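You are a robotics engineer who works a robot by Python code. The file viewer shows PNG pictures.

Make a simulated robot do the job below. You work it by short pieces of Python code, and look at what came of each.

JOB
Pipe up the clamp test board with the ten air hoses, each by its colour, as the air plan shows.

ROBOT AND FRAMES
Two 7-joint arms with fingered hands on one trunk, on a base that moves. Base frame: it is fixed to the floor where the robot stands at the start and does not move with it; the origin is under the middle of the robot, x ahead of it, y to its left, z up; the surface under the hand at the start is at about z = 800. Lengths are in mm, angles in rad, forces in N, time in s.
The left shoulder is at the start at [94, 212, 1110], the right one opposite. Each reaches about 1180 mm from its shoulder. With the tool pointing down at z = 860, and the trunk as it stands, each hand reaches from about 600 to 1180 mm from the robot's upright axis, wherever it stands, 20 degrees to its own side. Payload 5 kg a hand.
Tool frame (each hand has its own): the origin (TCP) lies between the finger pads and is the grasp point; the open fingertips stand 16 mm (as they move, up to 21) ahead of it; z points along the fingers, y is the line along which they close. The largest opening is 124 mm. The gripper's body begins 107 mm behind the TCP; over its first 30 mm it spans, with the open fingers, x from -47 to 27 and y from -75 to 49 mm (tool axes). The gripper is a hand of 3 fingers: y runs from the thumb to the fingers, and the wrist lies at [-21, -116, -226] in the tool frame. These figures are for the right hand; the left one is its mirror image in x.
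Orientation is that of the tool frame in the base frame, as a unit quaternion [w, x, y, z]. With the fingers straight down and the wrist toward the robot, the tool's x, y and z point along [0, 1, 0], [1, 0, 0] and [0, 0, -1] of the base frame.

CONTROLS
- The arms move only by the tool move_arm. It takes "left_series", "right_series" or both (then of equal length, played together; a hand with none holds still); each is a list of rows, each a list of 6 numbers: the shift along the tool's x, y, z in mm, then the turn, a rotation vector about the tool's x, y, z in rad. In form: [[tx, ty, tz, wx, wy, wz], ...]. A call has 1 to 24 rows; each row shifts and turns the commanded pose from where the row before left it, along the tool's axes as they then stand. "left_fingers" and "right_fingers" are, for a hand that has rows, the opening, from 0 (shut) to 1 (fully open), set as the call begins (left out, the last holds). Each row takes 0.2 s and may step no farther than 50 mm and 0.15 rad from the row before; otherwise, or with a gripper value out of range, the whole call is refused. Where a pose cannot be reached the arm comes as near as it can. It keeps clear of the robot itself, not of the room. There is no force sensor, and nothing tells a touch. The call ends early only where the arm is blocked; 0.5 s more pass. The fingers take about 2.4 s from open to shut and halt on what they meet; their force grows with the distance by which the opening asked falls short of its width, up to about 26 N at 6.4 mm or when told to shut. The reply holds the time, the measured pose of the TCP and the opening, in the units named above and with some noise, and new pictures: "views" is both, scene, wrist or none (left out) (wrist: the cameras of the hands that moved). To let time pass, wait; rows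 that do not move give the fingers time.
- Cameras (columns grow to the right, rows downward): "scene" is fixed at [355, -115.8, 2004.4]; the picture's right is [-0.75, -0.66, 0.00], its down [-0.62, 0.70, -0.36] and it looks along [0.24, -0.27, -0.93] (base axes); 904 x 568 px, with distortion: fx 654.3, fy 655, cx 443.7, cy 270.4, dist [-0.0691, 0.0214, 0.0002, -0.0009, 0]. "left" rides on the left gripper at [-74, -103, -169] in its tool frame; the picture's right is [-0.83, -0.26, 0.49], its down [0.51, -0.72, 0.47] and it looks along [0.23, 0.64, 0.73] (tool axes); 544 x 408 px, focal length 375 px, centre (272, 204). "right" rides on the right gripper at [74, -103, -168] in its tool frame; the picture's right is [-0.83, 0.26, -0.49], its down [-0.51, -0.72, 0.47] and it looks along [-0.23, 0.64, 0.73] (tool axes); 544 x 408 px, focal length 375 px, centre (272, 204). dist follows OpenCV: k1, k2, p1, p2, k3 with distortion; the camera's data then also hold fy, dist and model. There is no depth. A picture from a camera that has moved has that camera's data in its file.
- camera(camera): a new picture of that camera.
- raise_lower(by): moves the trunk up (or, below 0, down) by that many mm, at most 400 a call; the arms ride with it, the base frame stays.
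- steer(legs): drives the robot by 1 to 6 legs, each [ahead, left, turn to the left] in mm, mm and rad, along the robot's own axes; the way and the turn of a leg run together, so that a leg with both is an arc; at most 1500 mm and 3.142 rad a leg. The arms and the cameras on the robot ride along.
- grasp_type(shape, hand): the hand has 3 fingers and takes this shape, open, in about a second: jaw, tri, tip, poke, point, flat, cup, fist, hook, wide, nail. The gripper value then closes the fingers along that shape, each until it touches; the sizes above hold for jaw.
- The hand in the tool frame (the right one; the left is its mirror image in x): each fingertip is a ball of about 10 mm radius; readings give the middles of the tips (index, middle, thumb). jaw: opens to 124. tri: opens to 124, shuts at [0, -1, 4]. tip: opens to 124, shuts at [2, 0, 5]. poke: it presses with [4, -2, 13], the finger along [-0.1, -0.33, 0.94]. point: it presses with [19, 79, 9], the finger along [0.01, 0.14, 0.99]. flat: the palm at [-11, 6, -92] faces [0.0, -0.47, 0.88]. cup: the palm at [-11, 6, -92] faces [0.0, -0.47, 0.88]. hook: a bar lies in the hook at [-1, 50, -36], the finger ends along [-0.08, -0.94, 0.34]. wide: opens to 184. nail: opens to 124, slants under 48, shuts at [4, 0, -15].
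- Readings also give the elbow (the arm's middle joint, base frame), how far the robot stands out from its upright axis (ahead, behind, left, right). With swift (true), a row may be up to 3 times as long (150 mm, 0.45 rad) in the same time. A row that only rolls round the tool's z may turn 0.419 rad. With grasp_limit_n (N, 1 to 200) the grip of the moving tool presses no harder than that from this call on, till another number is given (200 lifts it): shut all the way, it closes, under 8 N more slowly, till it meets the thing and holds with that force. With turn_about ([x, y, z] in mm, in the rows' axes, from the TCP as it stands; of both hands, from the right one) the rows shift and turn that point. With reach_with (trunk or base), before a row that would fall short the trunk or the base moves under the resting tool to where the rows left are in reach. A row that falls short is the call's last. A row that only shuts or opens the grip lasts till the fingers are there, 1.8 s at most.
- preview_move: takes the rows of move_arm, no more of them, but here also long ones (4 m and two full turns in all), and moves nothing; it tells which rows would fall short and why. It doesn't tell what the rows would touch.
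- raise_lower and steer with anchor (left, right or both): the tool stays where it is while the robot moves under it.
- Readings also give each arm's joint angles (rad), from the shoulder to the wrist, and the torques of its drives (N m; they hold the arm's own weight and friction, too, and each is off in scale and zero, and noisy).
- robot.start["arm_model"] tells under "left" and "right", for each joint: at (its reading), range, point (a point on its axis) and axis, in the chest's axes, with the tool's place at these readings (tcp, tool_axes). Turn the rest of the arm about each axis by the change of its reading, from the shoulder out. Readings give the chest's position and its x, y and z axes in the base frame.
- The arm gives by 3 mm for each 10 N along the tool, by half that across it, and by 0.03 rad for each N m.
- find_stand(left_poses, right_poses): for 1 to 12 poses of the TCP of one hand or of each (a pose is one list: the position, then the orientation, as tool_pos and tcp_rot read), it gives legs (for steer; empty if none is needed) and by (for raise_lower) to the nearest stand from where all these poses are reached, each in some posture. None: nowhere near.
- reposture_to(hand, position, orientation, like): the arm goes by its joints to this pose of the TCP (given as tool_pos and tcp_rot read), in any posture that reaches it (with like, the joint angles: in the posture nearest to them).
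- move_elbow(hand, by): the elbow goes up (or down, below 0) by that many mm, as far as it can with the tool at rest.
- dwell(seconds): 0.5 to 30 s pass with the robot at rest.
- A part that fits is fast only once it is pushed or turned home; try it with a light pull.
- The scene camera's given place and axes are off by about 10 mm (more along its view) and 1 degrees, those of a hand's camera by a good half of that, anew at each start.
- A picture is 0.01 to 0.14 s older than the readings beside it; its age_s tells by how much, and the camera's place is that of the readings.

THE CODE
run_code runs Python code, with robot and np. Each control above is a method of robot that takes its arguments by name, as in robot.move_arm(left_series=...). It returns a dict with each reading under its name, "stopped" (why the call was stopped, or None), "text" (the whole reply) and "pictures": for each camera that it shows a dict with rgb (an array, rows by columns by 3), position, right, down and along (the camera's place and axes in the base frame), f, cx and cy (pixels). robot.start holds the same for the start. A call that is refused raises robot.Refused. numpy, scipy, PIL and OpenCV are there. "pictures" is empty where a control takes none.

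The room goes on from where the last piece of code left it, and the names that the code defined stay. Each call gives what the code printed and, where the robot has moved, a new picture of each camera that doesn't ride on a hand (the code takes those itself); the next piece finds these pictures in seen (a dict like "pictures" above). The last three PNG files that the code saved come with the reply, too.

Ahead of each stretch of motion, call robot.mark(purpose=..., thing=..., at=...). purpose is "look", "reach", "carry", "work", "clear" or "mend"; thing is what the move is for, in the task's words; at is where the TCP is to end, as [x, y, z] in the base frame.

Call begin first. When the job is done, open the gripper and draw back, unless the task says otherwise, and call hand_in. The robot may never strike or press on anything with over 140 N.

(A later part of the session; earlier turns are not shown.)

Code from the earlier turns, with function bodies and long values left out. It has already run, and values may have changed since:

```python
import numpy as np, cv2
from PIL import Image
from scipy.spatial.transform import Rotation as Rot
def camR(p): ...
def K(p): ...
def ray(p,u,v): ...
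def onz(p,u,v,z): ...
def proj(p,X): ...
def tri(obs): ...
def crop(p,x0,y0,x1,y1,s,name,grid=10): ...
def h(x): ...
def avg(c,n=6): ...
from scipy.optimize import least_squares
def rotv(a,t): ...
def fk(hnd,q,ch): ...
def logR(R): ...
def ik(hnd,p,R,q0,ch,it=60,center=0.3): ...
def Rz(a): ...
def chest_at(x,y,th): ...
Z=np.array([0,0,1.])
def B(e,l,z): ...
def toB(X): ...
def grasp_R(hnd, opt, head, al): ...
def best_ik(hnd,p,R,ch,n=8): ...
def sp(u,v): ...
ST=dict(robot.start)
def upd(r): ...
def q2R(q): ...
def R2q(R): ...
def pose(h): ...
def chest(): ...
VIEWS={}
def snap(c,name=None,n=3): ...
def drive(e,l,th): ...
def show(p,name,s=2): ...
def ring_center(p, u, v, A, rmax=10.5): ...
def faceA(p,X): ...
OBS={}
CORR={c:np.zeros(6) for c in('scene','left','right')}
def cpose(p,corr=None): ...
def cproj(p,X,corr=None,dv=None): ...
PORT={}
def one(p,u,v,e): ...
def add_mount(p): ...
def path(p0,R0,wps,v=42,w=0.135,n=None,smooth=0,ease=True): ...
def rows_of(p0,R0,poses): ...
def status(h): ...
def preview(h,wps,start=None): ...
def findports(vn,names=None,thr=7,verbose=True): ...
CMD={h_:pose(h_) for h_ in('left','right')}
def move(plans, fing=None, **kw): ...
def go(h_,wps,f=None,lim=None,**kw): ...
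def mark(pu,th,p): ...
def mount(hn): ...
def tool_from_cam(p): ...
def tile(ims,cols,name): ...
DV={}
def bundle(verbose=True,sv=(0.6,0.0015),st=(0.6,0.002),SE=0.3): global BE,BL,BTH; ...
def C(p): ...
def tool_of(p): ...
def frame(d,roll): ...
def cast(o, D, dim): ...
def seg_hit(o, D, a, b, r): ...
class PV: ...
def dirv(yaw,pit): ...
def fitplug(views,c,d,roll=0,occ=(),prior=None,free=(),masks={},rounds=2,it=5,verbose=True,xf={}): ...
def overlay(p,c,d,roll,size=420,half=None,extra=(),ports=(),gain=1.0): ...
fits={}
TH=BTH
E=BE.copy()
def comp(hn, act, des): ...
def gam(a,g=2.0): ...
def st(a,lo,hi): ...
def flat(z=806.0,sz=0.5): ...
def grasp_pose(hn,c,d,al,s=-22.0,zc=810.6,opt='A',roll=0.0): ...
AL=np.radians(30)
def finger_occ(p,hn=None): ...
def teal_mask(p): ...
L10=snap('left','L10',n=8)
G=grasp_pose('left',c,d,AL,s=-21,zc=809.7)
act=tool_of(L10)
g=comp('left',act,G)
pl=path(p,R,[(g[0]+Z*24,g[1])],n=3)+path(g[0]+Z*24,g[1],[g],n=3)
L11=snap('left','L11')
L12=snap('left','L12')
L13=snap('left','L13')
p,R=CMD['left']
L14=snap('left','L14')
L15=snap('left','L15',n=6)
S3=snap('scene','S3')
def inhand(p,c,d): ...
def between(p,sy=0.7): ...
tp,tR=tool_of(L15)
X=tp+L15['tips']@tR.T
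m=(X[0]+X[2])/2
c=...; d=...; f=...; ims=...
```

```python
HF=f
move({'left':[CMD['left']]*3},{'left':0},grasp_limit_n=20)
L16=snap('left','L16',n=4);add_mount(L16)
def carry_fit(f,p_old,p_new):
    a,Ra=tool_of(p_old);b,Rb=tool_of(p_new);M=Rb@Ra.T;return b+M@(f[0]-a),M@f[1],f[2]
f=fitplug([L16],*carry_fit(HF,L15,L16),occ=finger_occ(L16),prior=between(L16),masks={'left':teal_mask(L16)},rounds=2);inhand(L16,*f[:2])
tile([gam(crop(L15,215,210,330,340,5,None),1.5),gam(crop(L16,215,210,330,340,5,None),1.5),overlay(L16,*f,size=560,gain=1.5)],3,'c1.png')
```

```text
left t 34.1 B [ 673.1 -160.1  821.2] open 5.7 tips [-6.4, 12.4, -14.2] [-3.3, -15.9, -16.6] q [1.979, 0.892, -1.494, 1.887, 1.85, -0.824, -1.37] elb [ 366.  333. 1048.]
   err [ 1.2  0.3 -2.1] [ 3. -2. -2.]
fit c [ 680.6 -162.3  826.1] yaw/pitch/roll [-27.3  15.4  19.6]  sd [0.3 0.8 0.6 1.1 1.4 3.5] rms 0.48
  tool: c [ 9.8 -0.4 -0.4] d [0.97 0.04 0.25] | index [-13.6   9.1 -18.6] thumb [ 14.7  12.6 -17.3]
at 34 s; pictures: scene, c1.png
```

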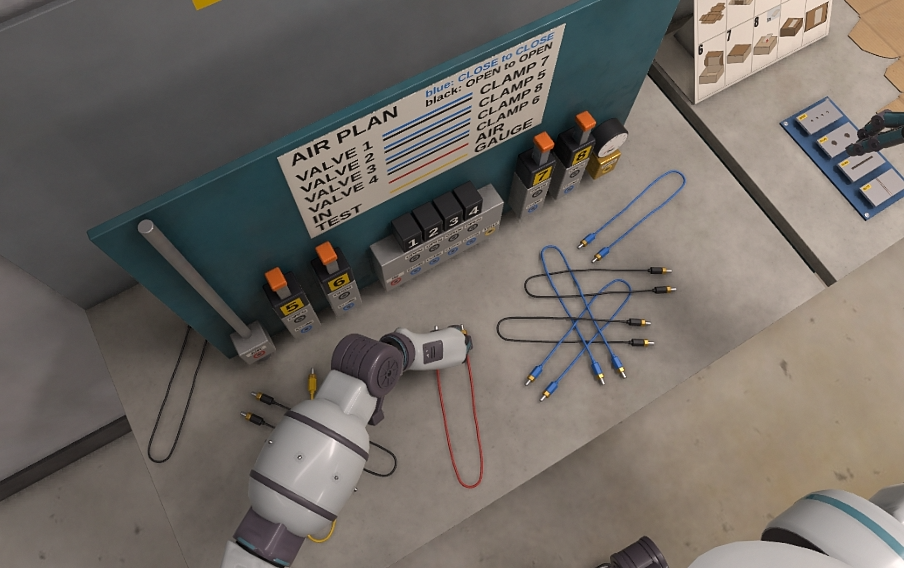

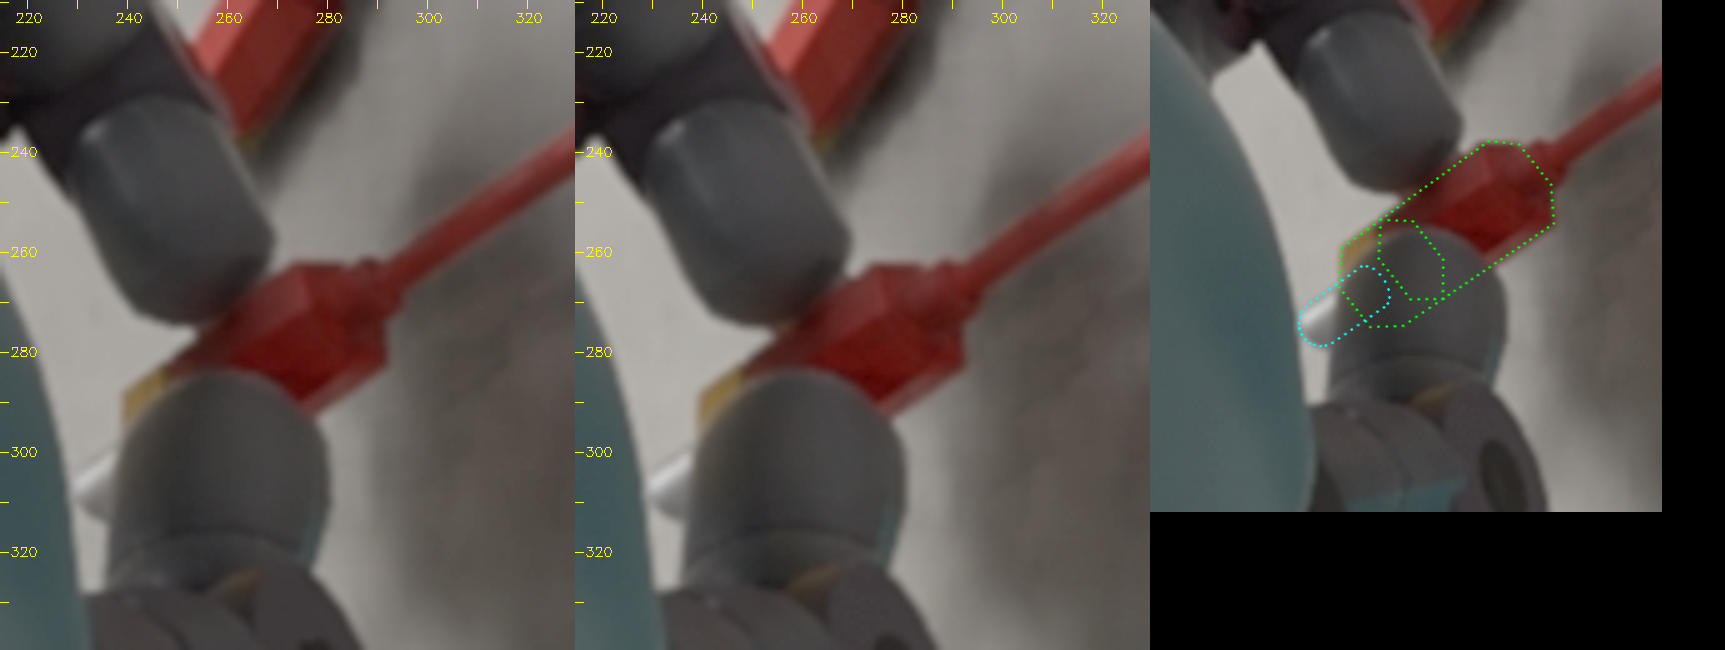

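```python
HF=f
def mount_true(hn):
    t,R=mount(hn);c=CORR[hn];return t+R@c[:3],R@Rot.from_rotvec(c[3:]).as_matrix()
def observer(hn,T,az,el,dist,roll,px=(130,215)):
    t,R=mount_true(hn);u,v=px
    if hn=='left':u=544-u
    rc=np.array([(u-272)/375,(v-204)/375,1]);rt=R@rc/np.linalg.norm(rc)
    vd=dirv(TH+np.radians(az),-np.radians(el))
    R0=grasp_R(hn,'A',TH+np.radians(az)*0.5,np.radians(30));a=R0@rt;ax=np.cross(a,vd)
    R1=rotv(vd,np.radians(roll))@rotv(ax,np.arctan2(np.linalg.norm(ax),a@vd))@R0
    return T-vd*dist-R1@t,R1
def ikinfo(hn,G,q0=None):
    q,err,mg,pts=ik(hn,G[0],G[1],ST[hn+'_joint angles'] if q0 is None else q0,chest());return f'err {err:.1f} mg {mg:.2f} q {q.round(2)} elbow {toB(pts[3]).round()} wrist {toB(pts[5]).round()}'
T=PORT['IN']-E*15+Z*15
for roll in(-60,-40,-20,0,20,40):
    G=observer('right',T,68,15,360,roll);print(roll,toB(G[0]).round(),'z',toB(G[1][:,2]).round(2),'y',toB(G[1][:,1]).round(2),ikinfo('right',G))
def plug_tool(p,f):
    tp,tR=tool_of(p);return tR.T@(f[0]-tp),tR.T@f[1]
def align_pose(hn,ct,dt,cw,dw,roll=0.0):
    # tool pose with the plug's collar at cw and axis dw; roll 0: tool y level; roll>0 lifts the finger side
    a=np.array([0,1.,0]);a=a-dt*(a@dt);a/=np.linalg.norm(a);Ft=np.stack([dt,a,np.cross(dt,a)],1)
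    b=np.cross(Z,dw);b/=np.linalg.norm(b);b=b*(1 if hn=='right' else -1);up=np.cross(dw,np.cross(Z,dw));up/=np.linalg.norm(up)
    b=b*np.cos(roll)+up*np.sin(roll);Fw=np.stack([dw,b,np.cross(dw,b)],1);R=Fw@Ft.T
    return cw-R@ct,R
ct,dt=plug_tool(L16,HF)
GL=align_pose('left',ct,dt,PORT['IN']-E*28,dirv(TH,np.radians(5)));print(toB(GL[0]),ikinfo('left',GL))
```

```text
-60 [ 687. -253. 1003.] z [0.73 0.68 0.04] y [-0.58  0.65 -0.49] err 0.0 mg 0.47 q [ 1.25  0.64 -0.42  2.05  1.63 -1.05 -2.5 ] elbow [ 306. -713.  818.] wrist [ 582. -475. 1070.]
-40 [ 713. -261. 1012.] z [ 0.78  0.62 -0.12] y [-0.63  0.75 -0.21] err 0.0 mg 0.32 q [-0.47  2.25  0.87  1.97  0.54  0.4  -0.58] elbow [ 339. -794. 1243.] wrist [ 610. -483. 1083.]
-20 [ 739. -272. 1010.] z [ 0.77  0.58 -0.28] y [-0.58  0.81  0.08] err 0.0 mg 0.29 q [-0.48  2.27  0.88  1.89  0.61  0.46 -0.28] elbow [ 348. -787. 1244.] wrist [ 639. -494. 1085.]
0 [ 763. -285. 1000.] z [ 0.7   0.55 -0.44] y [-0.43  0.83  0.35] err 0.0 mg 0.28 q [-0.52  2.29  0.89  1.8   0.65  0.5   0.03] elbow [ 357. -781. 1236.] wrist [ 667. -507. 1077.]
20 [ 781. -297.  981.] z [ 0.59  0.56 -0.58] y [-0.22  0.8   0.56] err 8.1 mg 0.00 q [-1.15  2.2   1.73  1.73  2.71 -0.46 -1.92] elbow [ 350. -806. 1059.] wrist [ 689. -521. 1064.]
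40 [ 791. -309.  956.] z [ 0.45  0.59 -0.67] y [0.05 0.73 0.68] err 20.8 mg 0.00 q [-1.15  2.2   1.7   1.67  2.78 -0.45 -1.68] elbow [ 352. -803. 1058.] wrist [ 704. -534. 1047.]
[ 751.71 -139.5   871.32] err 0.0 mg 0.78 q [ 1.82  0.76 -1.12  1.73  1.51 -1.1  -0.77] elbow [394. 289. 998.] wrist [ 692.  -25. 1091.]
at 34 s; pictures: none, as the robot has not moved
```

```python
# spheres in the right tool frame (x,y,z,r), nail shape nearly shut
HS=np.array([[5,15,-15,10],[5,34,-24,11],[7,62,-30,12],[7,52,-60,13],[-17,35,-28,11],[-15,8,-35,10],[-17,40,-60,12],
 [3,-17,-17,12],[3,-38,-28,14],[3,-52,-55,20],[3,-48,-90,27],[-8,18,-85,30],[-8,-10,-115,38],[-10,-40,-150,40],[-21,-80,-180,45],[-21,-116,-226,62],
 [74,-103,-168,20],[50,-100,-178,12],[25,-95,-185,12]],float)
def hand_pts(hn,G):
    S_=HS[:,:3]*([1,1,1] if hn=='right' else [-1,1,1]);return G[0]+S_@G[1].T,HS[:,3]
def clear(hn,G,other=None):
    X,r=hand_pts(hn,G);b=toB(X);inl=(b[:,1]-r<200)&(b[:,1]+r>-680)
    lim=np.where(b[:,2]-r<1092,788.8,834);cb=np.where(inl,lim-b[:,0]-r,999);ctab=b[:,2]-r-800
    o=''
    if other is not None:
        Y,s=hand_pts('left' if hn=='right' else 'right',other);o=f' hands {(np.linalg.norm(X[:,None]-Y[None],axis=2)-r[:,None]-s[None]).min():.0f}'
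    return f'board {cb.min():.1f}(#{cb.argmin()}) table {ctab.min():.0f}(#{ctab.argmin()})'+o
print(clear('left',GL))
for px in((130,215),(200,120)):
  for roll in(-60,-45,-30,-15):
    G=observer('right',T,70,22,430,roll,px);print(px,roll,toB(G[0]).round(),'z',toB(G[1][:,2]).round(2),'y',toB(G[1][:,1]).round(2),clear('right',G,GL),ikinfo('right',G))
```

```text
board 18.0(#4) table 74(#0)
(130, 215) -60 [ 673. -303. 1045.] z [ 0.7   0.71 -0.07] y [-0.63  0.57 -0.53] board 96.3(#8) table 197(#2) hands 143 err 0.0 mg 0.47 q [ 1.34  0.69 -0.35  2.04  1.72 -1.25 -2.44] elbow [ 320. -735.  855.] wrist [ 580. -519. 1141.]
(130, 215) -45 [ 693. -307. 1052.] z [ 0.74  0.65 -0.18] y [-0.67  0.67 -0.33] board 76.5(#8) table 219(#2) hands 138 err 0.3 mg 0.22 q [-0.93  2.06  1.62  1.98  2.43 -0.62 -2.62] elbow [ 300. -845. 1122.] wrist [ 601. -522. 1152.]
(130, 215) -30 [ 714. -314. 1054.] z [ 0.75  0.59 -0.3 ] y [-0.65  0.75 -0.12] board 57.6(#8) table 227(#16) hands 134 err 0.2 mg 0.22 q [-0.93  2.08  1.62  1.92  2.49 -0.62 -2.42] elbow [ 309. -839. 1123.] wrist [ 624. -529. 1156.]
(130, 215) -15 [ 733. -323. 1051.] z [ 0.72  0.55 -0.42] y [-0.57  0.81  0.08] board 40.8(#8) table 226(#16) hands 134 err 0.2 mg 0.21 q [-0.94  2.1   1.63  1.85  2.54 -0.62 -2.22] elbow [ 318. -833. 1121.] wrist [ 646. -537. 1155.]
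(200, 120) -60 [ 732. -322. 1067.] z [0.88 0.48 0.03] y [-0.4   0.76 -0.51] board 51.7(#8) table 217(#2) hands 119 err 0.0 mg 0.42 q [-0.33  2.15  0.85  2.06  0.31  0.15 -0.6 ] elbow [ 288. -824. 1261.] wrist [ 574. -509. 1138.]
(200, 120) -45 [ 753. -334. 1059.] z [ 0.91  0.39 -0.14] y [-0.42  0.84 -0.35] board 31.6(#8) table 223(#2) hands 121 err 0.0 mg 0.34 q [-0.24  2.23  0.74  2.    0.48  0.19 -0.45] elbow [ 296. -804. 1297.] wrist [ 596. -512. 1150.]
(200, 120) -30 [ 770. -346. 1045.] z [ 0.89  0.33 -0.31] y [-0.39  0.9  -0.18] board 15.6(#8) table 224(#2) hands 124 err 0.0 mg 0.29 q [-0.22  2.28  0.69  1.93  0.43  0.23 -0.11] elbow [ 305. -788. 1314.] wrist [ 619. -518. 1156.]
(200, 120) -15 [ 782. -358. 1026.] z [ 0.83  0.27 -0.49] y [-0.32  0.95 -0.02] board 4.4(#7) table 219(#0) hands 129 err 0.1 mg 0.44 q [-0.71  2.12  1.35  1.86  2.17 -0.42 -1.79] elbow [ 319. -828. 1173.] wrist [ 643. -526. 1157.]
at 34 s; pictures: none, as the robot has not moved
```

```python
GR=observer('right',T,70,22,430,-30,(130,215))
print(preview('right',[GR])['text'][:200])
mark('carry','red hose plug',GL[0])
upd(robot.grasp_type(shape='nail',hand='right'))
pr=path(*CMD['right'],[GR]);pl=path(*CMD['left'],[(CMD['left'][0]+Z*20+E*10,CMD['left'][1]),GL],n=len(pr),smooth=2)
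move({'left':pl,'right':pr},{'right':0.19})
L17=snap('left','L17');R2=snap('right','R2');S4=snap('scene','S4');add_mount(L17);add_mount(R2)
findports('L17');findports('R2');show(R2,'r.png');show(L17,'l.png')
```

```text
every row is in reach
right fingertips at the last pose, as now bent (base frame): [[556.0, -455.0, 1035.0], [563.0, -448.0, 1058.0], [611.0, -585.0, 1062.0]]
left t 40.0 B [ 753.7 -139.2  874.2] open 4.8 tips [-6.8, 10.4, -15.5] [-2.4, -15.4, -15.0] q [2.147, 0.81, -1.559, 1.737, 1.709, -0.852, -0.789] elb [ 397.  306. 1098.]
   err [2.  0.3 2.9] [-0. -9. -2.]
right t 40.0 B [ 714.9 -313.5 1054.6] open 24.7 tips [4.5, 22.6, -14.6] [2.8, -23.4, -16.4] q [-0.771, 2.084, 1.435, 1.918, 2.634, -0.572, -2.534] elb [ 309. -837. 1156.]
   err [1.  0.5 0.6] [ 3. -7. -3.]
L17 IN(x) [-6.1  8. ] e2.5 c-0; TEST(x) [-1.2  2. ] e7.1 c40; 7C [-1.1  2.1] e3.2 c20; 7O(x) [-0.7  0.6] e16.0 c-4; 8C(x) [-1.  2.] e3.4 c12; 1C(x) [-27.8  -1.2] e1.0 c0; 1O(x) [-6.7 30.9] e2.8 c-1; 2C(x) [6.6 5.8] e4.2 c-9; 2O(x) [9.5 4. ] e8.5 c11; 3C(x) [-2.  5.] e4.4 c0; 3O(x) [2.7 9. ] e6.2 c1; 4C(x) [ 8.  19.7] e5.8 c-0; 4O(x) [-24.  -30.9] e0.8 c-1
R2 AIR(x) [-0.9  0.2] e6.5 c-1; 5C(x) [  2.5 -19.9] e6.2 c-0; 5O(x) [  4.3 -20.7] e3.1 c1; 6C(x) [ 4.  -0.1] e4.9 c2; 6O(x) [-2.1  1.8] e9.2 c-0; IN(x) [3.8 0.7] e11.6 c1; 1C(x) [-0.5 -7.5] e1.4 c-0; 1O(x) [1.7 0. ] e21.7 c14; 2C(x) [ 2.8 -8.6] e1.3 c-0; 2O(x) [-2.6  1. ] e22.6 c-24; 3C(x) [  5.3 -10.3] e1.0 c-0; 3O(x) [-2.6  1. ] e26.9 c-24; 4O(x) [-2.2  0.7] e28.7 c-24
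at 40 s; pictures: scene, r.png, l.png
```

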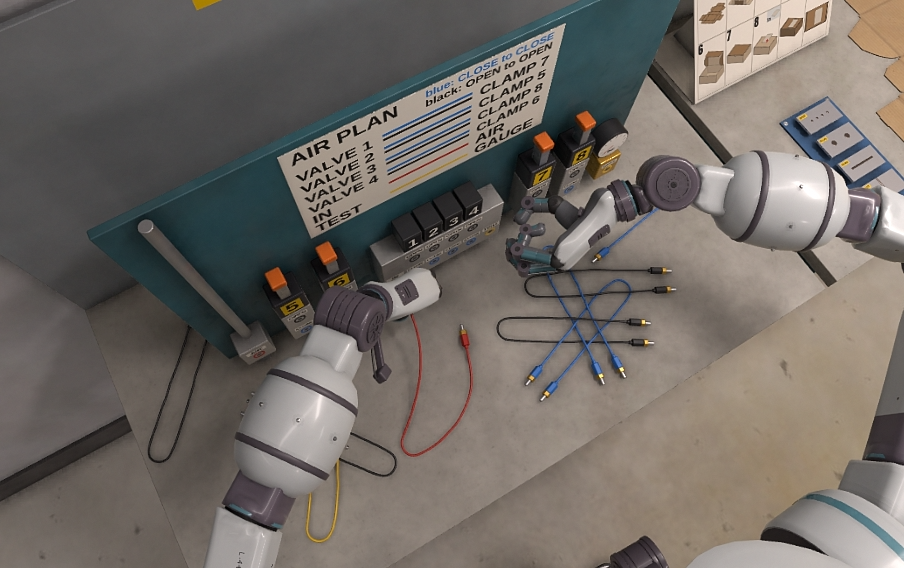

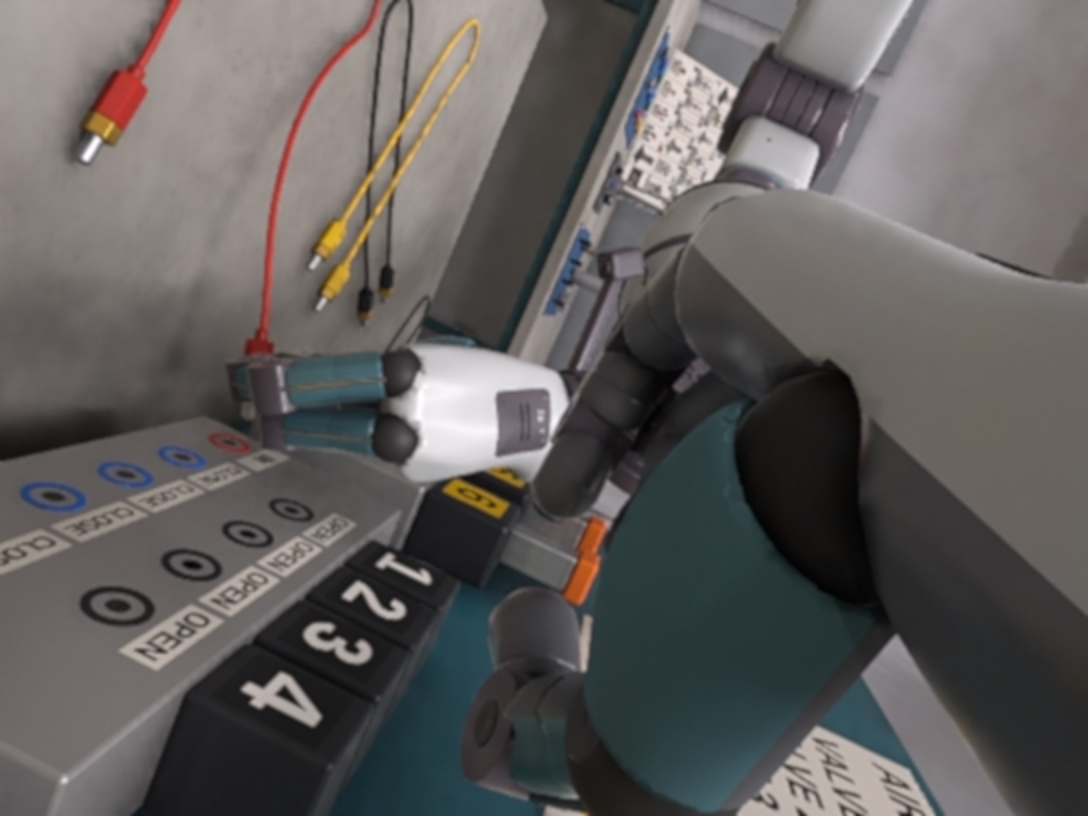

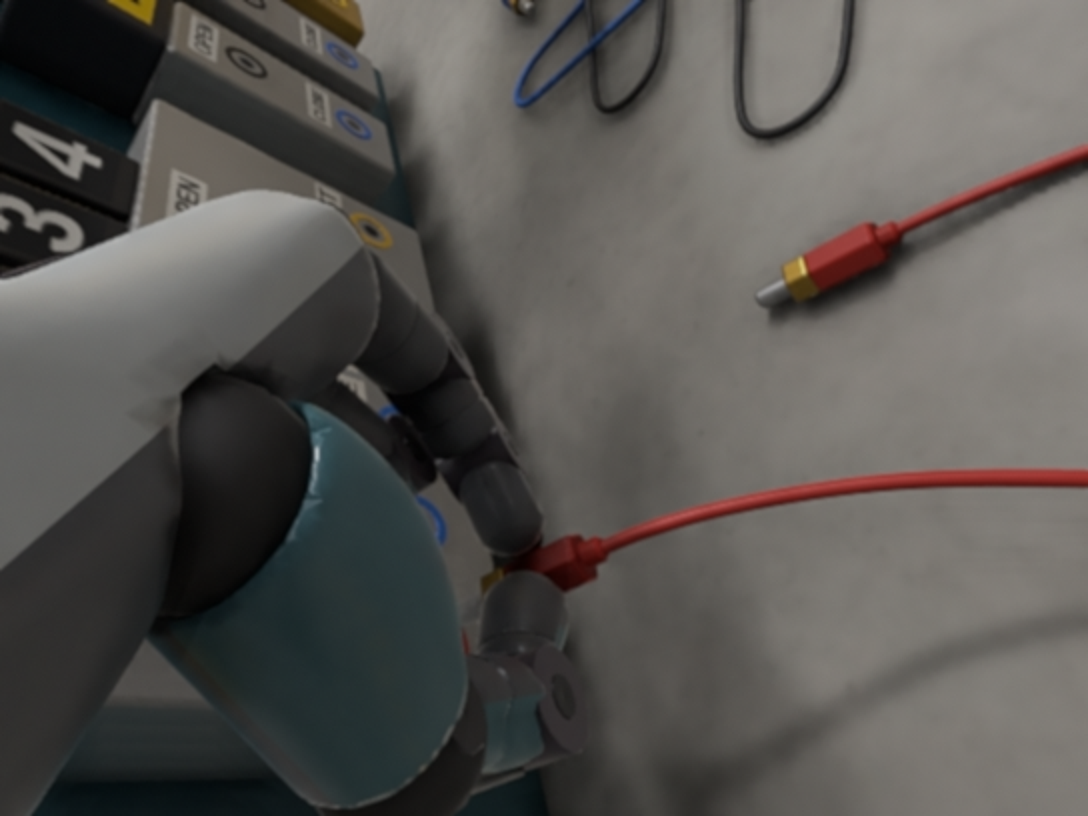

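```python
def addrings(vn,d,half=True):
    p=VIEWS[vn]
    for k,(a,b) in d.items():
        u=np.array([h(a),h(b)]) if half else np.array([a,b],float);x,e=ring_center(p,u[0],u[1],faceA(C(p),PORT[k]),9.5);OBS[(vn,k)]=x;print(k,x.round(1),(x-u).round(1),round(e,1),end='; ')
    print()
print(cproj(R2,[PORT[k] for k in('IN','1C','2C','3C','1O','4O')]))
addrings('R2',{'IN':(229,442),'1C':(183,457),'2C':(125,474),'3C':(53,497),'1O':(291,510),'2O':(247,534),'3O':(192,565),'4O':(118,606)})
addrings('L17',{'7O':(246,63),'7C':(353,125),'8C':(342,55),'TEST':(371,231)})
bundle(2)
tile([gam(crop(R2,95,150,185,245,9,None),1.3),gam(crop(L17,215,240,320,335,9,None),1.6)],2,'c1.png')
```

```text
[[113.93 217.75]
 [ 90.29 224.71]
 [ 62.06 232.99]
 [ 26.02 243.59]
 [145.27 251.26]
 [ 58.52 297.81]]
IN [114.2 220.8] [-0.1  0.1] 4.5; 1C [ 90.7 228.1] [-0.5 -0.2] 4.8; 2C [ 62.3 236.8] [0.1 0. ] 4.3; 3C [ 26.3 247.8] [ 0.1 -0.4] 4.1; 1O [145.2 254.6] [-0.  -0.1] 2.8; 2O [123.5 266.6] [ 0.3 -0.1] 3.1; 3O [ 95.6 282.1] [-0.2 -0.2] 2.3; 4O [ 58.3 302.6] [-0.4 -0.2] 4.9; 
7O [122.9  30.9] [ 0.1 -0.4] 2.0; 7C [176.4  62. ] [ 0.1 -0.2] 2.9; 8C [170.8  27.4] [0.  0.2] 3.4; TEST [185.  114.9] [-0.2 -0.4] 6.9; 
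S1 20 rms 0.07 TEST
L0 3 rms 0.05 AIR [-0.5 -0.2 -0.2 -0.4 -0.2  0.8] [ 0.7 -0.2  0.7 -1.3  0.5 -1.7]
R0 14 rms 0.05 TEST [-1.4 -0.7  0.7  0.  -0.5 -0.6] [ 0.7  0.2 -0.3 -2.8  1.4 -0.7]
L1 14 rms 0.03 IN [ 0.3  0.4 -0.5  0.1 -0.1  0.6] [ 0.2  0.2  0.6  1.8 -1.4  1.1]
R1 7 rms 0.13 b3at [-0.8  0.  -0.9 -0.7  2.  -0.6] [ 0.8 -0.2  0.8  0.5 -1.1  0. ]
L2 18 rms 0.12 r1t [ 0.5 -0.2  0.3 -1.3  0.   0.6] [-0.4 -0.3 -0.5 -0.2 -2.  -0.3]
L3 6 rms 0.16 b3at [-0.  -0.5  0.2 -0.4 -0.   0.1] [ 0.3  0.5  0.8  0.1 -2.3  0.4]
S0 12 rms 0.21 b3at
L17 4 rms 0.04 7O [-0.8  0.1  0.3 -0.  -1.1 -1.6] [ 0.1  0.3 -3.5  2.5  3.1 -0.4]
R2 8 rms 0.05 1C [-1.3  0.1  0.3 -0.4 -0.9  0.7] [ 1.   0.2 -1.1 -0.   4.6 -0.5]
tip [-0.56  1.05]
tip [0.26 0.04]
cost 61.0 268
scene [-8.6  4.8  0.3 18.1  4.8 -7.3] sd [2.1 2.3 1.5 1.9 1.7 1.4]
left [-3.9 -3.4 -1.1  9.2 12.7 -5.9] sd [0.6 0.7 0.7 1.5 1.3 1.2]
right [ 6.4 -4.5 -1.6  3.2 10.1 10.7] sd [0.9 0.7 0.7 1.7 1.3 1.2]
th -18.11 [788.87 876.17 936.11] [0.49 0.58 0.59] AIR:137.0 5C:43.9 6C:-41.3 IN:-139.2 TEST:-343.2 7C:-441.2 8C:-526.2 GAUGE:-619.2 1C:-181.1 2C:-221.1 3C:-261.2 4C:-301.2
at 40 s; pictures: c1.png
```

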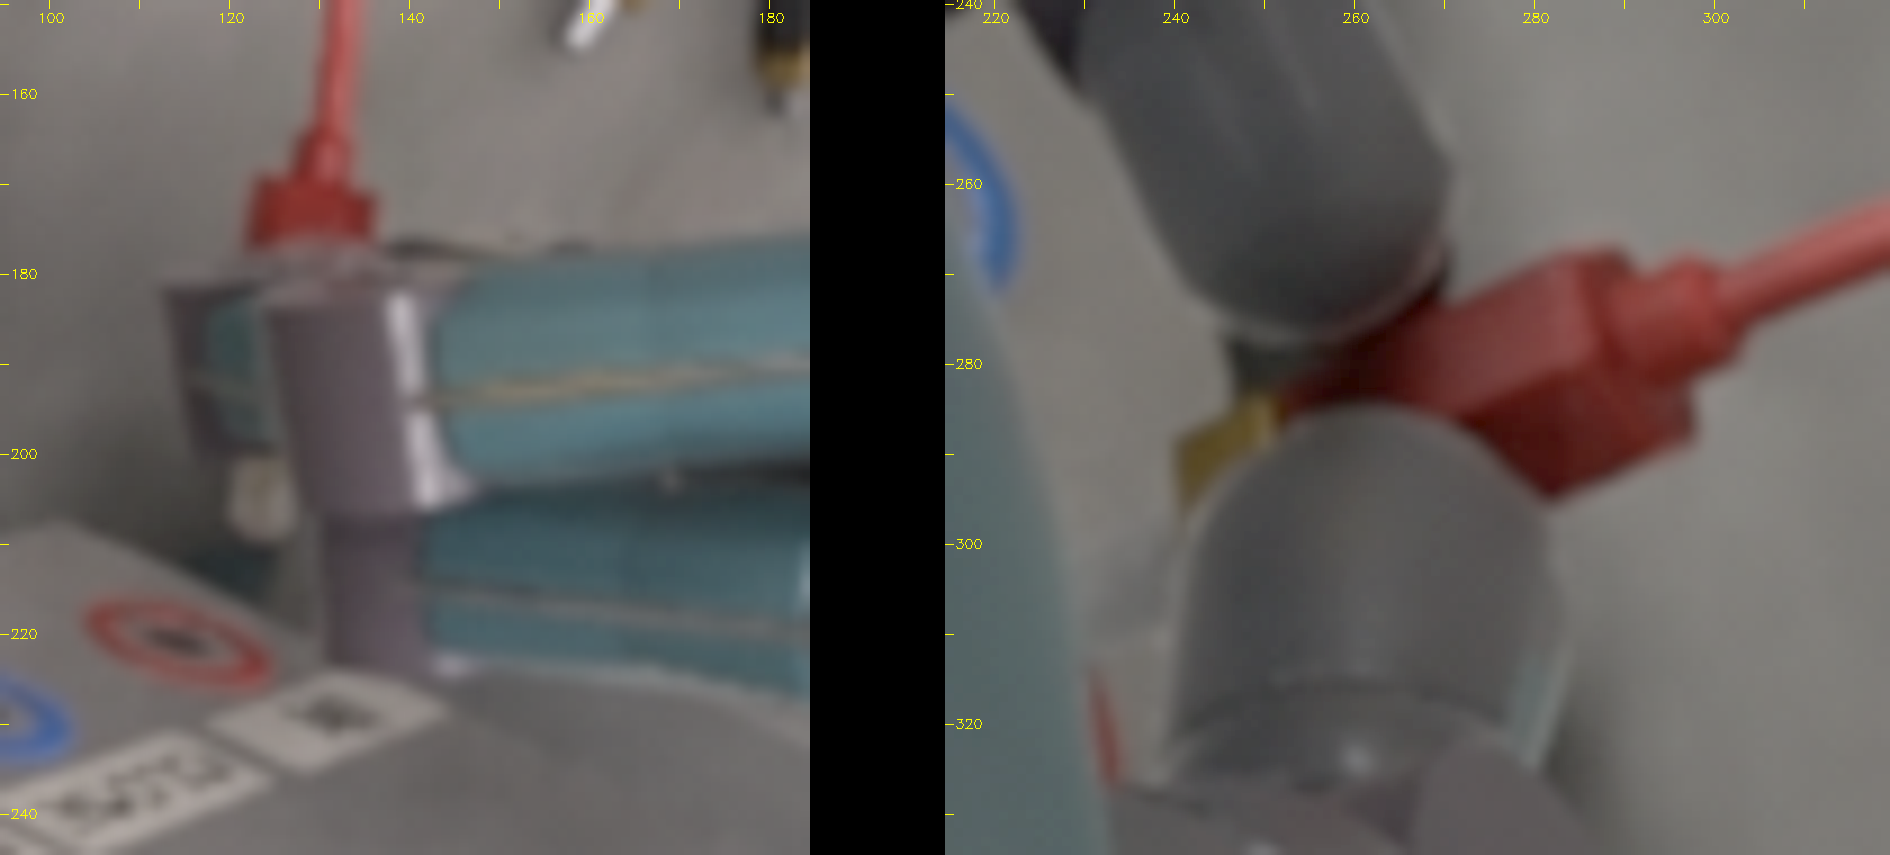

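```python
TH=BTH;E=BE.copy();Lv=BL.copy()
def polymask(*polys):
    m=np.zeros((408,544),np.uint8)
    for q in polys: cv2.fillPoly(m,[np.array(q,np.int32)],1)
    return m>0
mR=polymask([(110,179),(122,175),(200,172),(200,240),(128,240),(128,209),(127,201),(114,202)])
f0=carry_fit(HF,L16,L17);print(toB(f0[0]),np.degrees([np.arctan2(f0[1][1],f0[1][0])-TH,np.arcsin(f0[1][2])]))
f=fitplug([L17,R2],f0[0]-Z*2,dirv(TH,np.radians(12)),f0[2],occ=finger_occ(L17),masks={'left':teal_mask(L17),'right':mR},rounds=3);inhand(L17,*f[:2])
print('tip-port',toB(f[0]+f[1]*14-PORT['IN']))
X,r_=hand_pts('left',tool_of(L17));a=crop(R2,95,140,305,260,7,None);q=C(R2)
for x,rr in zip(X,r_):
    u=(proj(q,x)[0]-[95,140]+.5)*7;cv2.circle(a,tuple(u.astype(int).tolist()),int(rr*375/((x-q['position'])@q['along'])*7),(0,255,0),1)
Image.fromarray(a).save('c2.png')
tile([overlay(L17,*f,size=640,gain=1.5,ports=['IN']),overlay(R2,*f,size=640,gain=1.3,ports=['IN'])],2,'c1.png')
upd(robot.dwell(seconds=0.5));status('left')
```

```text
[ 762.68 -138.67  874.19] [-0.17  5.29]
fit c [ 764.9 -139.3  872. ] yaw/pitch/roll [ 1.5 19.1  7.6]  sd [0.2 0.4 0.4 0.9 1.1 2. ] rms 0.51
  tool: c [11.2  0.3  2.6] d [1.   0.01 0.01] | index [-10.3  17.9 -18.1] thumb [ 15.5  17.5 -13.9]
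tip-port [-10.7    0.19   0.41]
left t 40.7 B [ 753.  -139.3  870.2] open 5.2 tips [-5.8, 11.3, -14.7] [-2.4, -15.4, -15.0] q [2.145, 0.81, -1.56, 1.737, 1.709, -0.852, -0.789] elb [ 395.  307. 1096.]
at 41 s; pictures: scene, c2.png, c1.png
```

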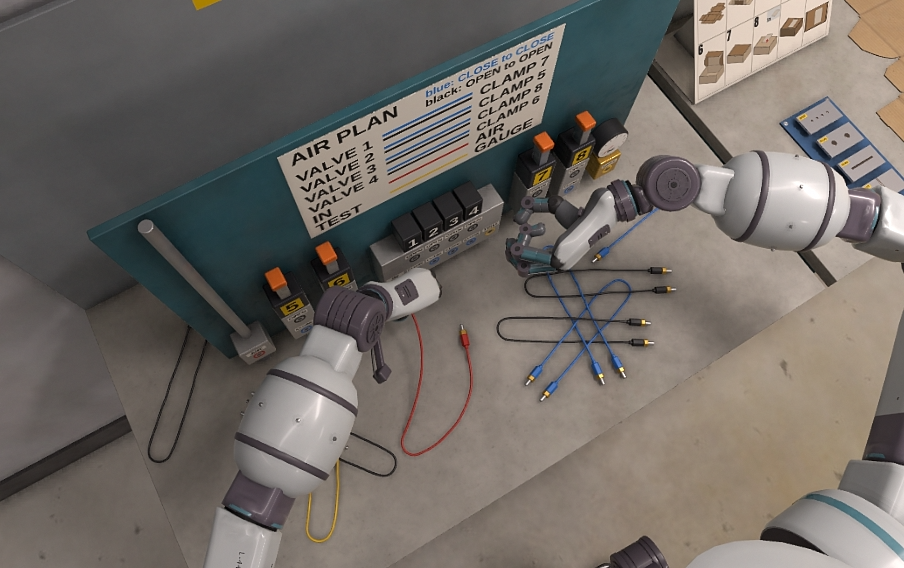

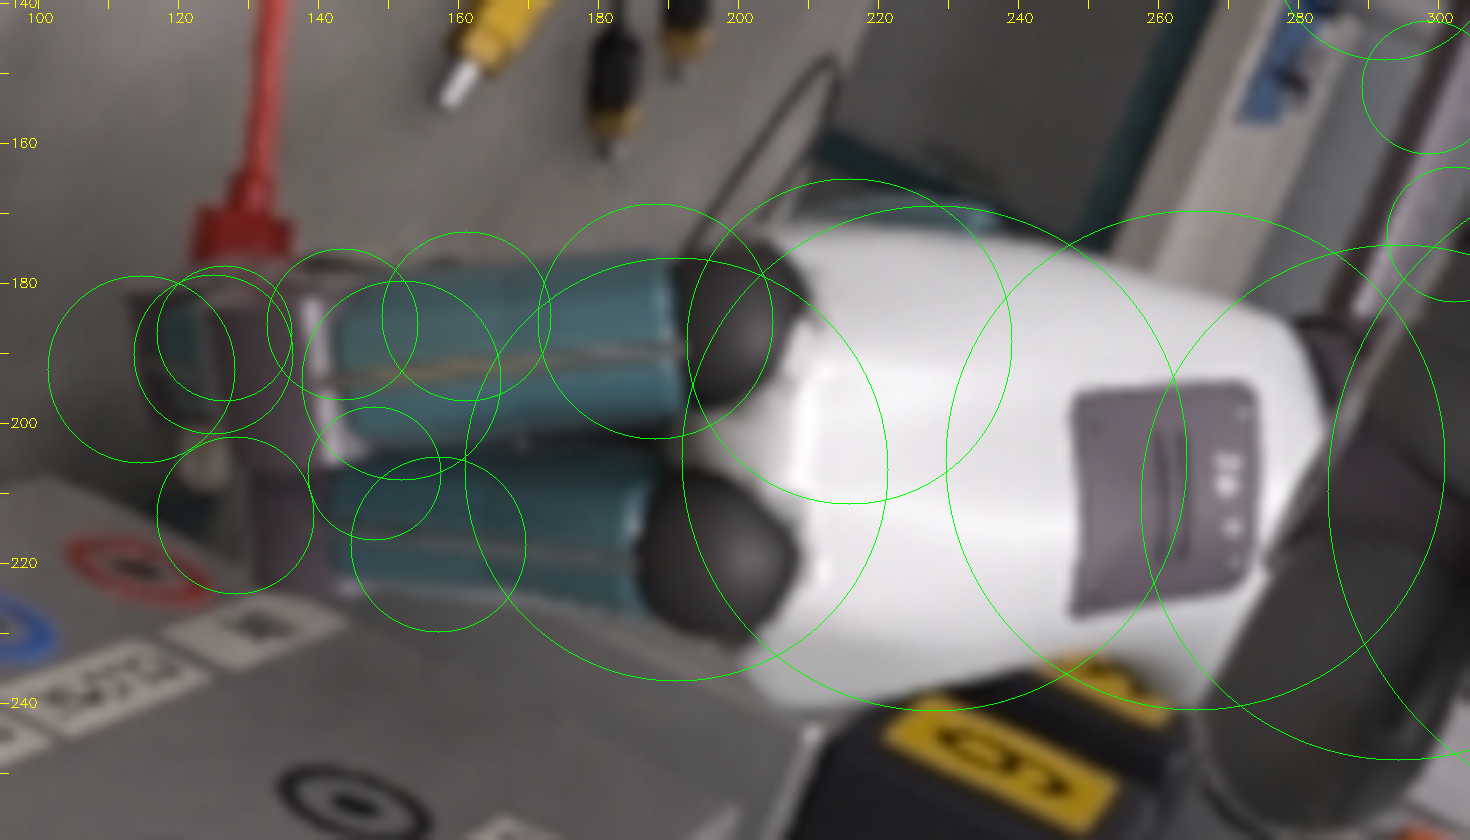

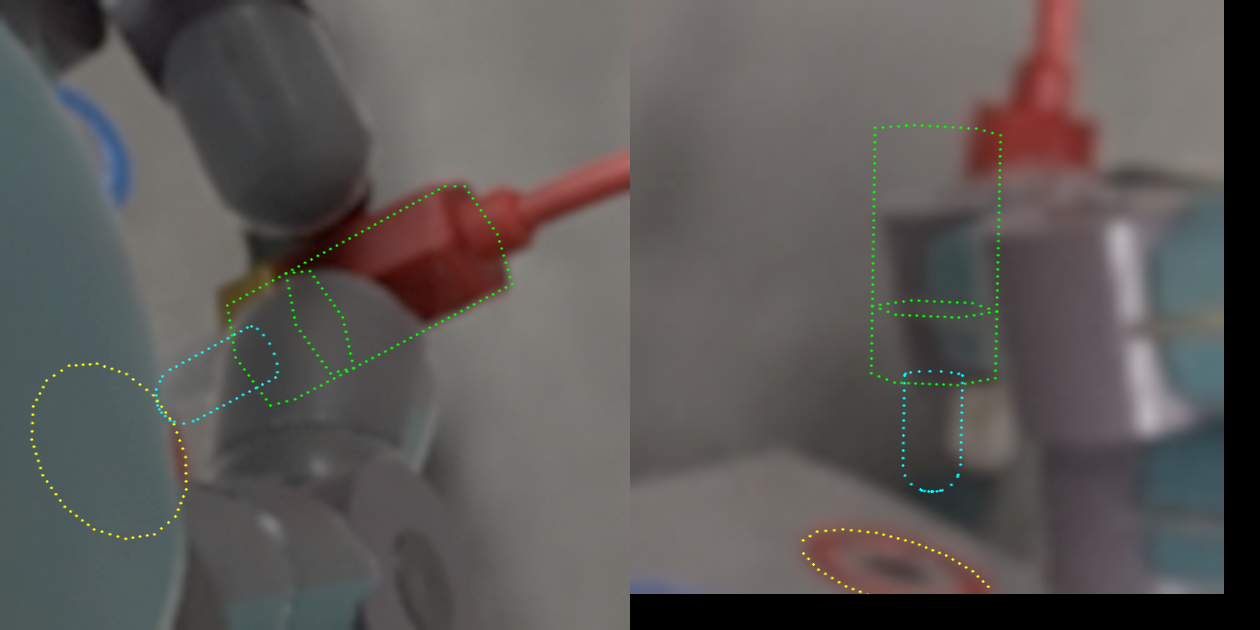

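```python
def two(obsr,obst):
    a,e1=tri([(C(p),u,v) for p,u,v in obsr]);b,e2=tri([(C(p),u,v) for p,u,v in obst]);d=(b-a)/np.linalg.norm(b-a)
    print('rear',toB(a).round(1),e1,'tip',toB(b).round(1),e2,'len',np.linalg.norm(b-a).round(1));return (a+d*29+b-d*10.8)/2,d
c,d=two([(L17,290.5,283),(R2,129.5,170.5)],[(L17,234.5,307),(R2,123.8,206.3)])
f=fitplug([L17,R2],c,d,0.3,occ=finger_occ(L17),masks={'left':teal_mask(L17),'right':mR},rounds=2);inhand(L17,*f[:2])
print('tip-port',toB(f[0]+f[1]*14-PORT['IN']))
X=tool_of(L17)[0]+L17['tips']@tool_of(L17)[1].T
tile([overlay(L17,*f,size=640,gain=1.5,ports=['IN'],extra=[X[0],X[2]]),overlay(R2,*f,size=640,gain=1.3,ports=['IN'],extra=[X[0],X[2]])],2,'c1.png')
```

```text
rear [ 733.2 -133.   869.9] [0.5, 0.5] tip [ 769.9 -137.2  879.3] [0.4, 0.4] len 38.1
fit c [ 760.6 -135.4  876.4] yaw/pitch/roll [-1.6 10.9  7. ]  sd [0.2 0.3 0.4 0.8 0.9 2.1] rms 0.5
  tool: c [ 8.7 -3.7 -3. ] d [0.99 0.06 0.15] | index [-15.3   9.8 -16.3] thumb [ 10.7  10.3 -13.5]
tip-port [-14.51   3.36   2.95]
at 41 s; pictures: c1.png
```

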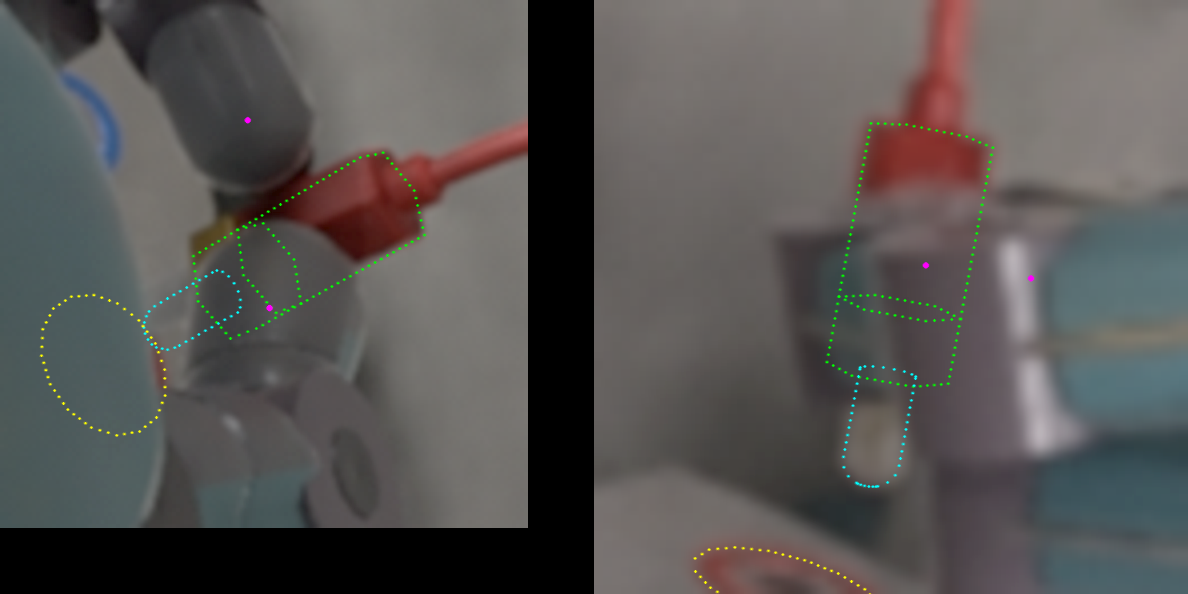

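```python
def relmove(hn,act,des): return comp(hn,act,des)
def pivot(G,about,Rd,shift=np.zeros(3)): return about+Rd@(G[0]-about)+shift,Rd@G[1]
HF=f;tipc=f[0]+f[1]*10.8;act=tool_of(L17)
yaw=np.arctan2(f[1][1],f[1][0])-TH
Rd=rotv(Lv,-np.radians(4.5))@Rz(-yaw)
goal=PORT['IN']-E*(3.2+3)
des=pivot(act,tipc,Rd,goal-tipc);print(clear('left',des),toB(goal-tipc))
g=comp('left',act,des);mark('carry','red hose plug',des[0])
go('left',[g],v=5,n=3)
L18=snap('left','L18');R3=snap('right','R3');add_mount(L18)
print(R3['position'],R2['position'])
findports('R3',verbose=True);findports('L18',['7C','7O','8C','8O','TEST'])
tile([gam(crop(R3,85,160,175,255,9,None),1.3),gam(crop(L18,215,240,320,335,9,None),1.6)],2,'c1.png')
```

```text
board 5.8(#4) table 69(#0) [11.45 -3.45 -2.34]
left t 41.6 B [ 765.2 -143.7  866.7] open 5.3 tips [-5.8, 11.3, -14.7] [-2.4, -15.4, -15.0] q [2.142, 0.81, -1.573, 1.758, 1.606, -0.792, -0.733] elb [ 397.  305. 1095.]
   err [ 1.3  0.3 -0.9] [ 7.  1. -5.]
[ 453.8 -686.7 1045.9] [ 454.2 -686.6 1045.6]
R3 AIR(x) [45.5 -5. ] e0.9 c0; 5C(x) [-3.4 -1.3] e7.0 c-0; 5O(x) [5.8 1.5] e0.7 c-1; 6C(x) [-14.9  -0.9] e4.3 c-1; 6O(x) [-11.5   4.3] e10.4 c0; IN [-0.6  1.2] e6.7 c15; 1C [-0.6  0.9] e4.3 c19; 1O [-0.8  0.9] e3.0 c39; 2C [-0.9  1. ] e5.1 c39; 2O [-0.9  1. ] e2.3 c60; 3C [-0.9  1.1] e5.3 c43; 3O [-1.   1.1] e3.4 c74; 4O [-1.2  1.2] e5.4 c58
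L18 7C [0.2 0.3] e4.4 c27; 7O [0.3 0.2] e3.6 c33; 8C [0.2 0. ] e4.2 c17; TEST [0.3 0.3] e6.1 c35
at 42 s; pictures: scene, c1.png
```

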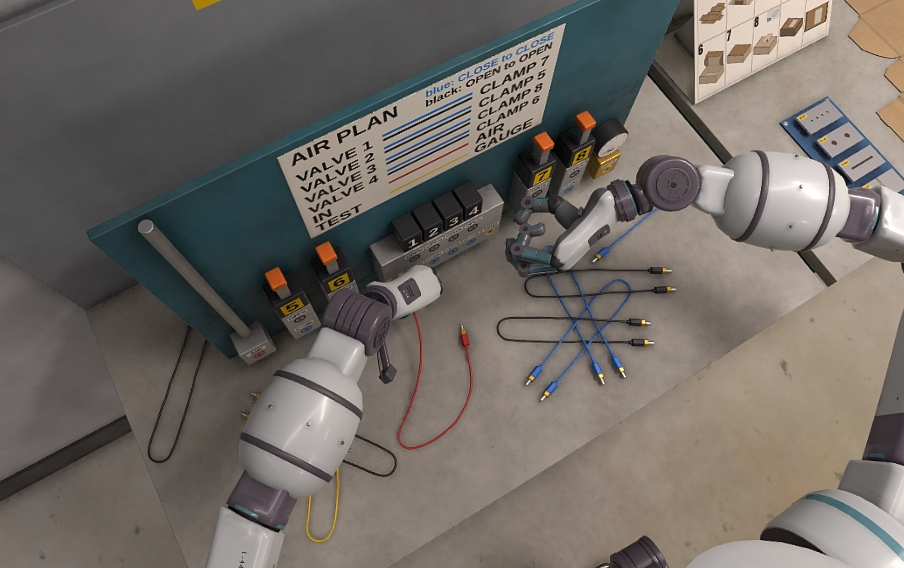

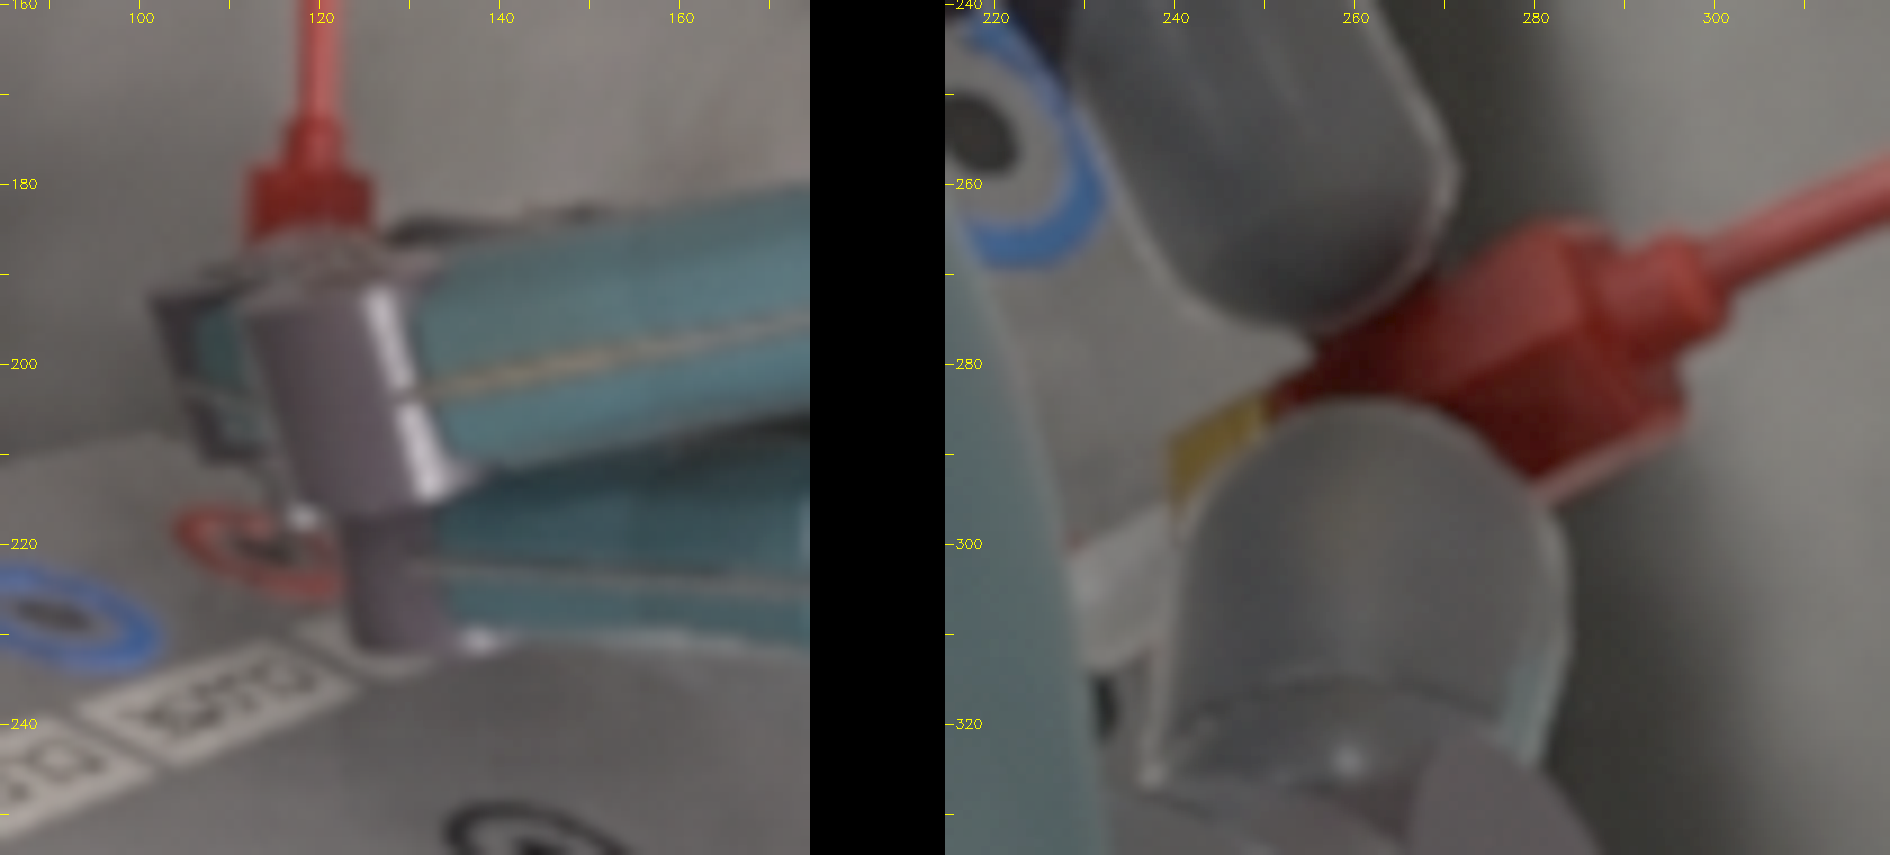

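```python
def locate(vn,verbose=True):
    p=VIEWS[vn];ks=[k for v,k in OBS if v==vn]
    if not ks: return
    X=np.array([PORT[k] for k in ks]);U=np.array([OBS[(vn,k)] for k in ks])
    s=least_squares(lambda x:np.r_[((cproj(p,X,dv=x)-U)/0.2).ravel(),x[:3]/0.7,x[3:]/0.002],np.zeros(6),x_scale=[1,1,1,.002,.002,.002],loss='soft_l1',f_scale=2)
    p['dv']=s.x;DV[vn]=s.x
    if verbose: print(vn,ks,'dv',np.r_[toB(s.x[:3]),s.x[3:]*1000].round(1),'res',np.abs(s.fun[:2*len(ks)]*.2).max().round(2))
x,e=ring_center(L18,217.5,254,faceA(C(L18),PORT['1C']),5.5);print(x,e,cproj(L18,[PORT['1C'],PORT['IN']]));OBS[('L18','1C')]=x
locate('L18');locate('R3');print(proj(C(L18),[PORT['IN']]))
c,d=two([(L18,289.5,281.5),(R3,119,179)],[(L18,232.5,305.5),(R3,117,215)])
mR=polymask([(99,190),(112,186),(200,175),(200,245),(120,245),(120,219),(112,217),(106,213)])
f=fitplug([L18,R3],c,d,0.3,occ=finger_occ(L18),masks={'left':teal_mask(L18),'right':mR},rounds=2);inhand(L18,*f[:2])
print('tipcentre-port',toB(f[0]+f[1]*10.8-PORT['IN']),toB(c+d*10.8-PORT['IN']))
tile([overlay(L18,*f,size=640,gain=1.5,ports=['IN','1C'],extra=[PORT['IN']]),overlay(R3,*f,size=640,gain=1.3,ports=['IN'],extra=[PORT['IN']])],2,'c1.png')
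```

```text
[217.86 254.29] 2.9680934082695725 [[217.24 254.2 ]
 [227.65 316.42]]
L18 ['7C', '7O', '8C', 'TEST', '1C'] dv [-0.  -0.1  0.4  0.3 -0.4 -0.2] res 0.13
R3 ['IN', '1C', '1O', '2C', '2O', '3C', '3O', '4O'] dv [-0.4  0.2  0.5 -0.5  0.6  1.7] res 0.24
[[228.32 316.5 ]]
rear [ 745.  -138.4  865.3] [0.5, 0.5] tip [ 780.6 -141.5  878.1] [0.0, 0.0] len 37.9
fit c [ 772.9 -140.3  871.6] yaw/pitch/roll [ 0.2 10.3 13.1]  sd [0.2 0.5 0.5 1.1 1.  2.4] rms 0.52
  tool: c [ 8.9 -2.6 -0.6] d [0.97 0.06 0.23] | index [-15.   10.1 -16.8] thumb [ 11.8  11.4 -15.1]
tipcentre-port [-5.33 -1.08 -2.66] [-7.42 -2.45  2.3 ]
at 42 s; pictures: c1.png
```

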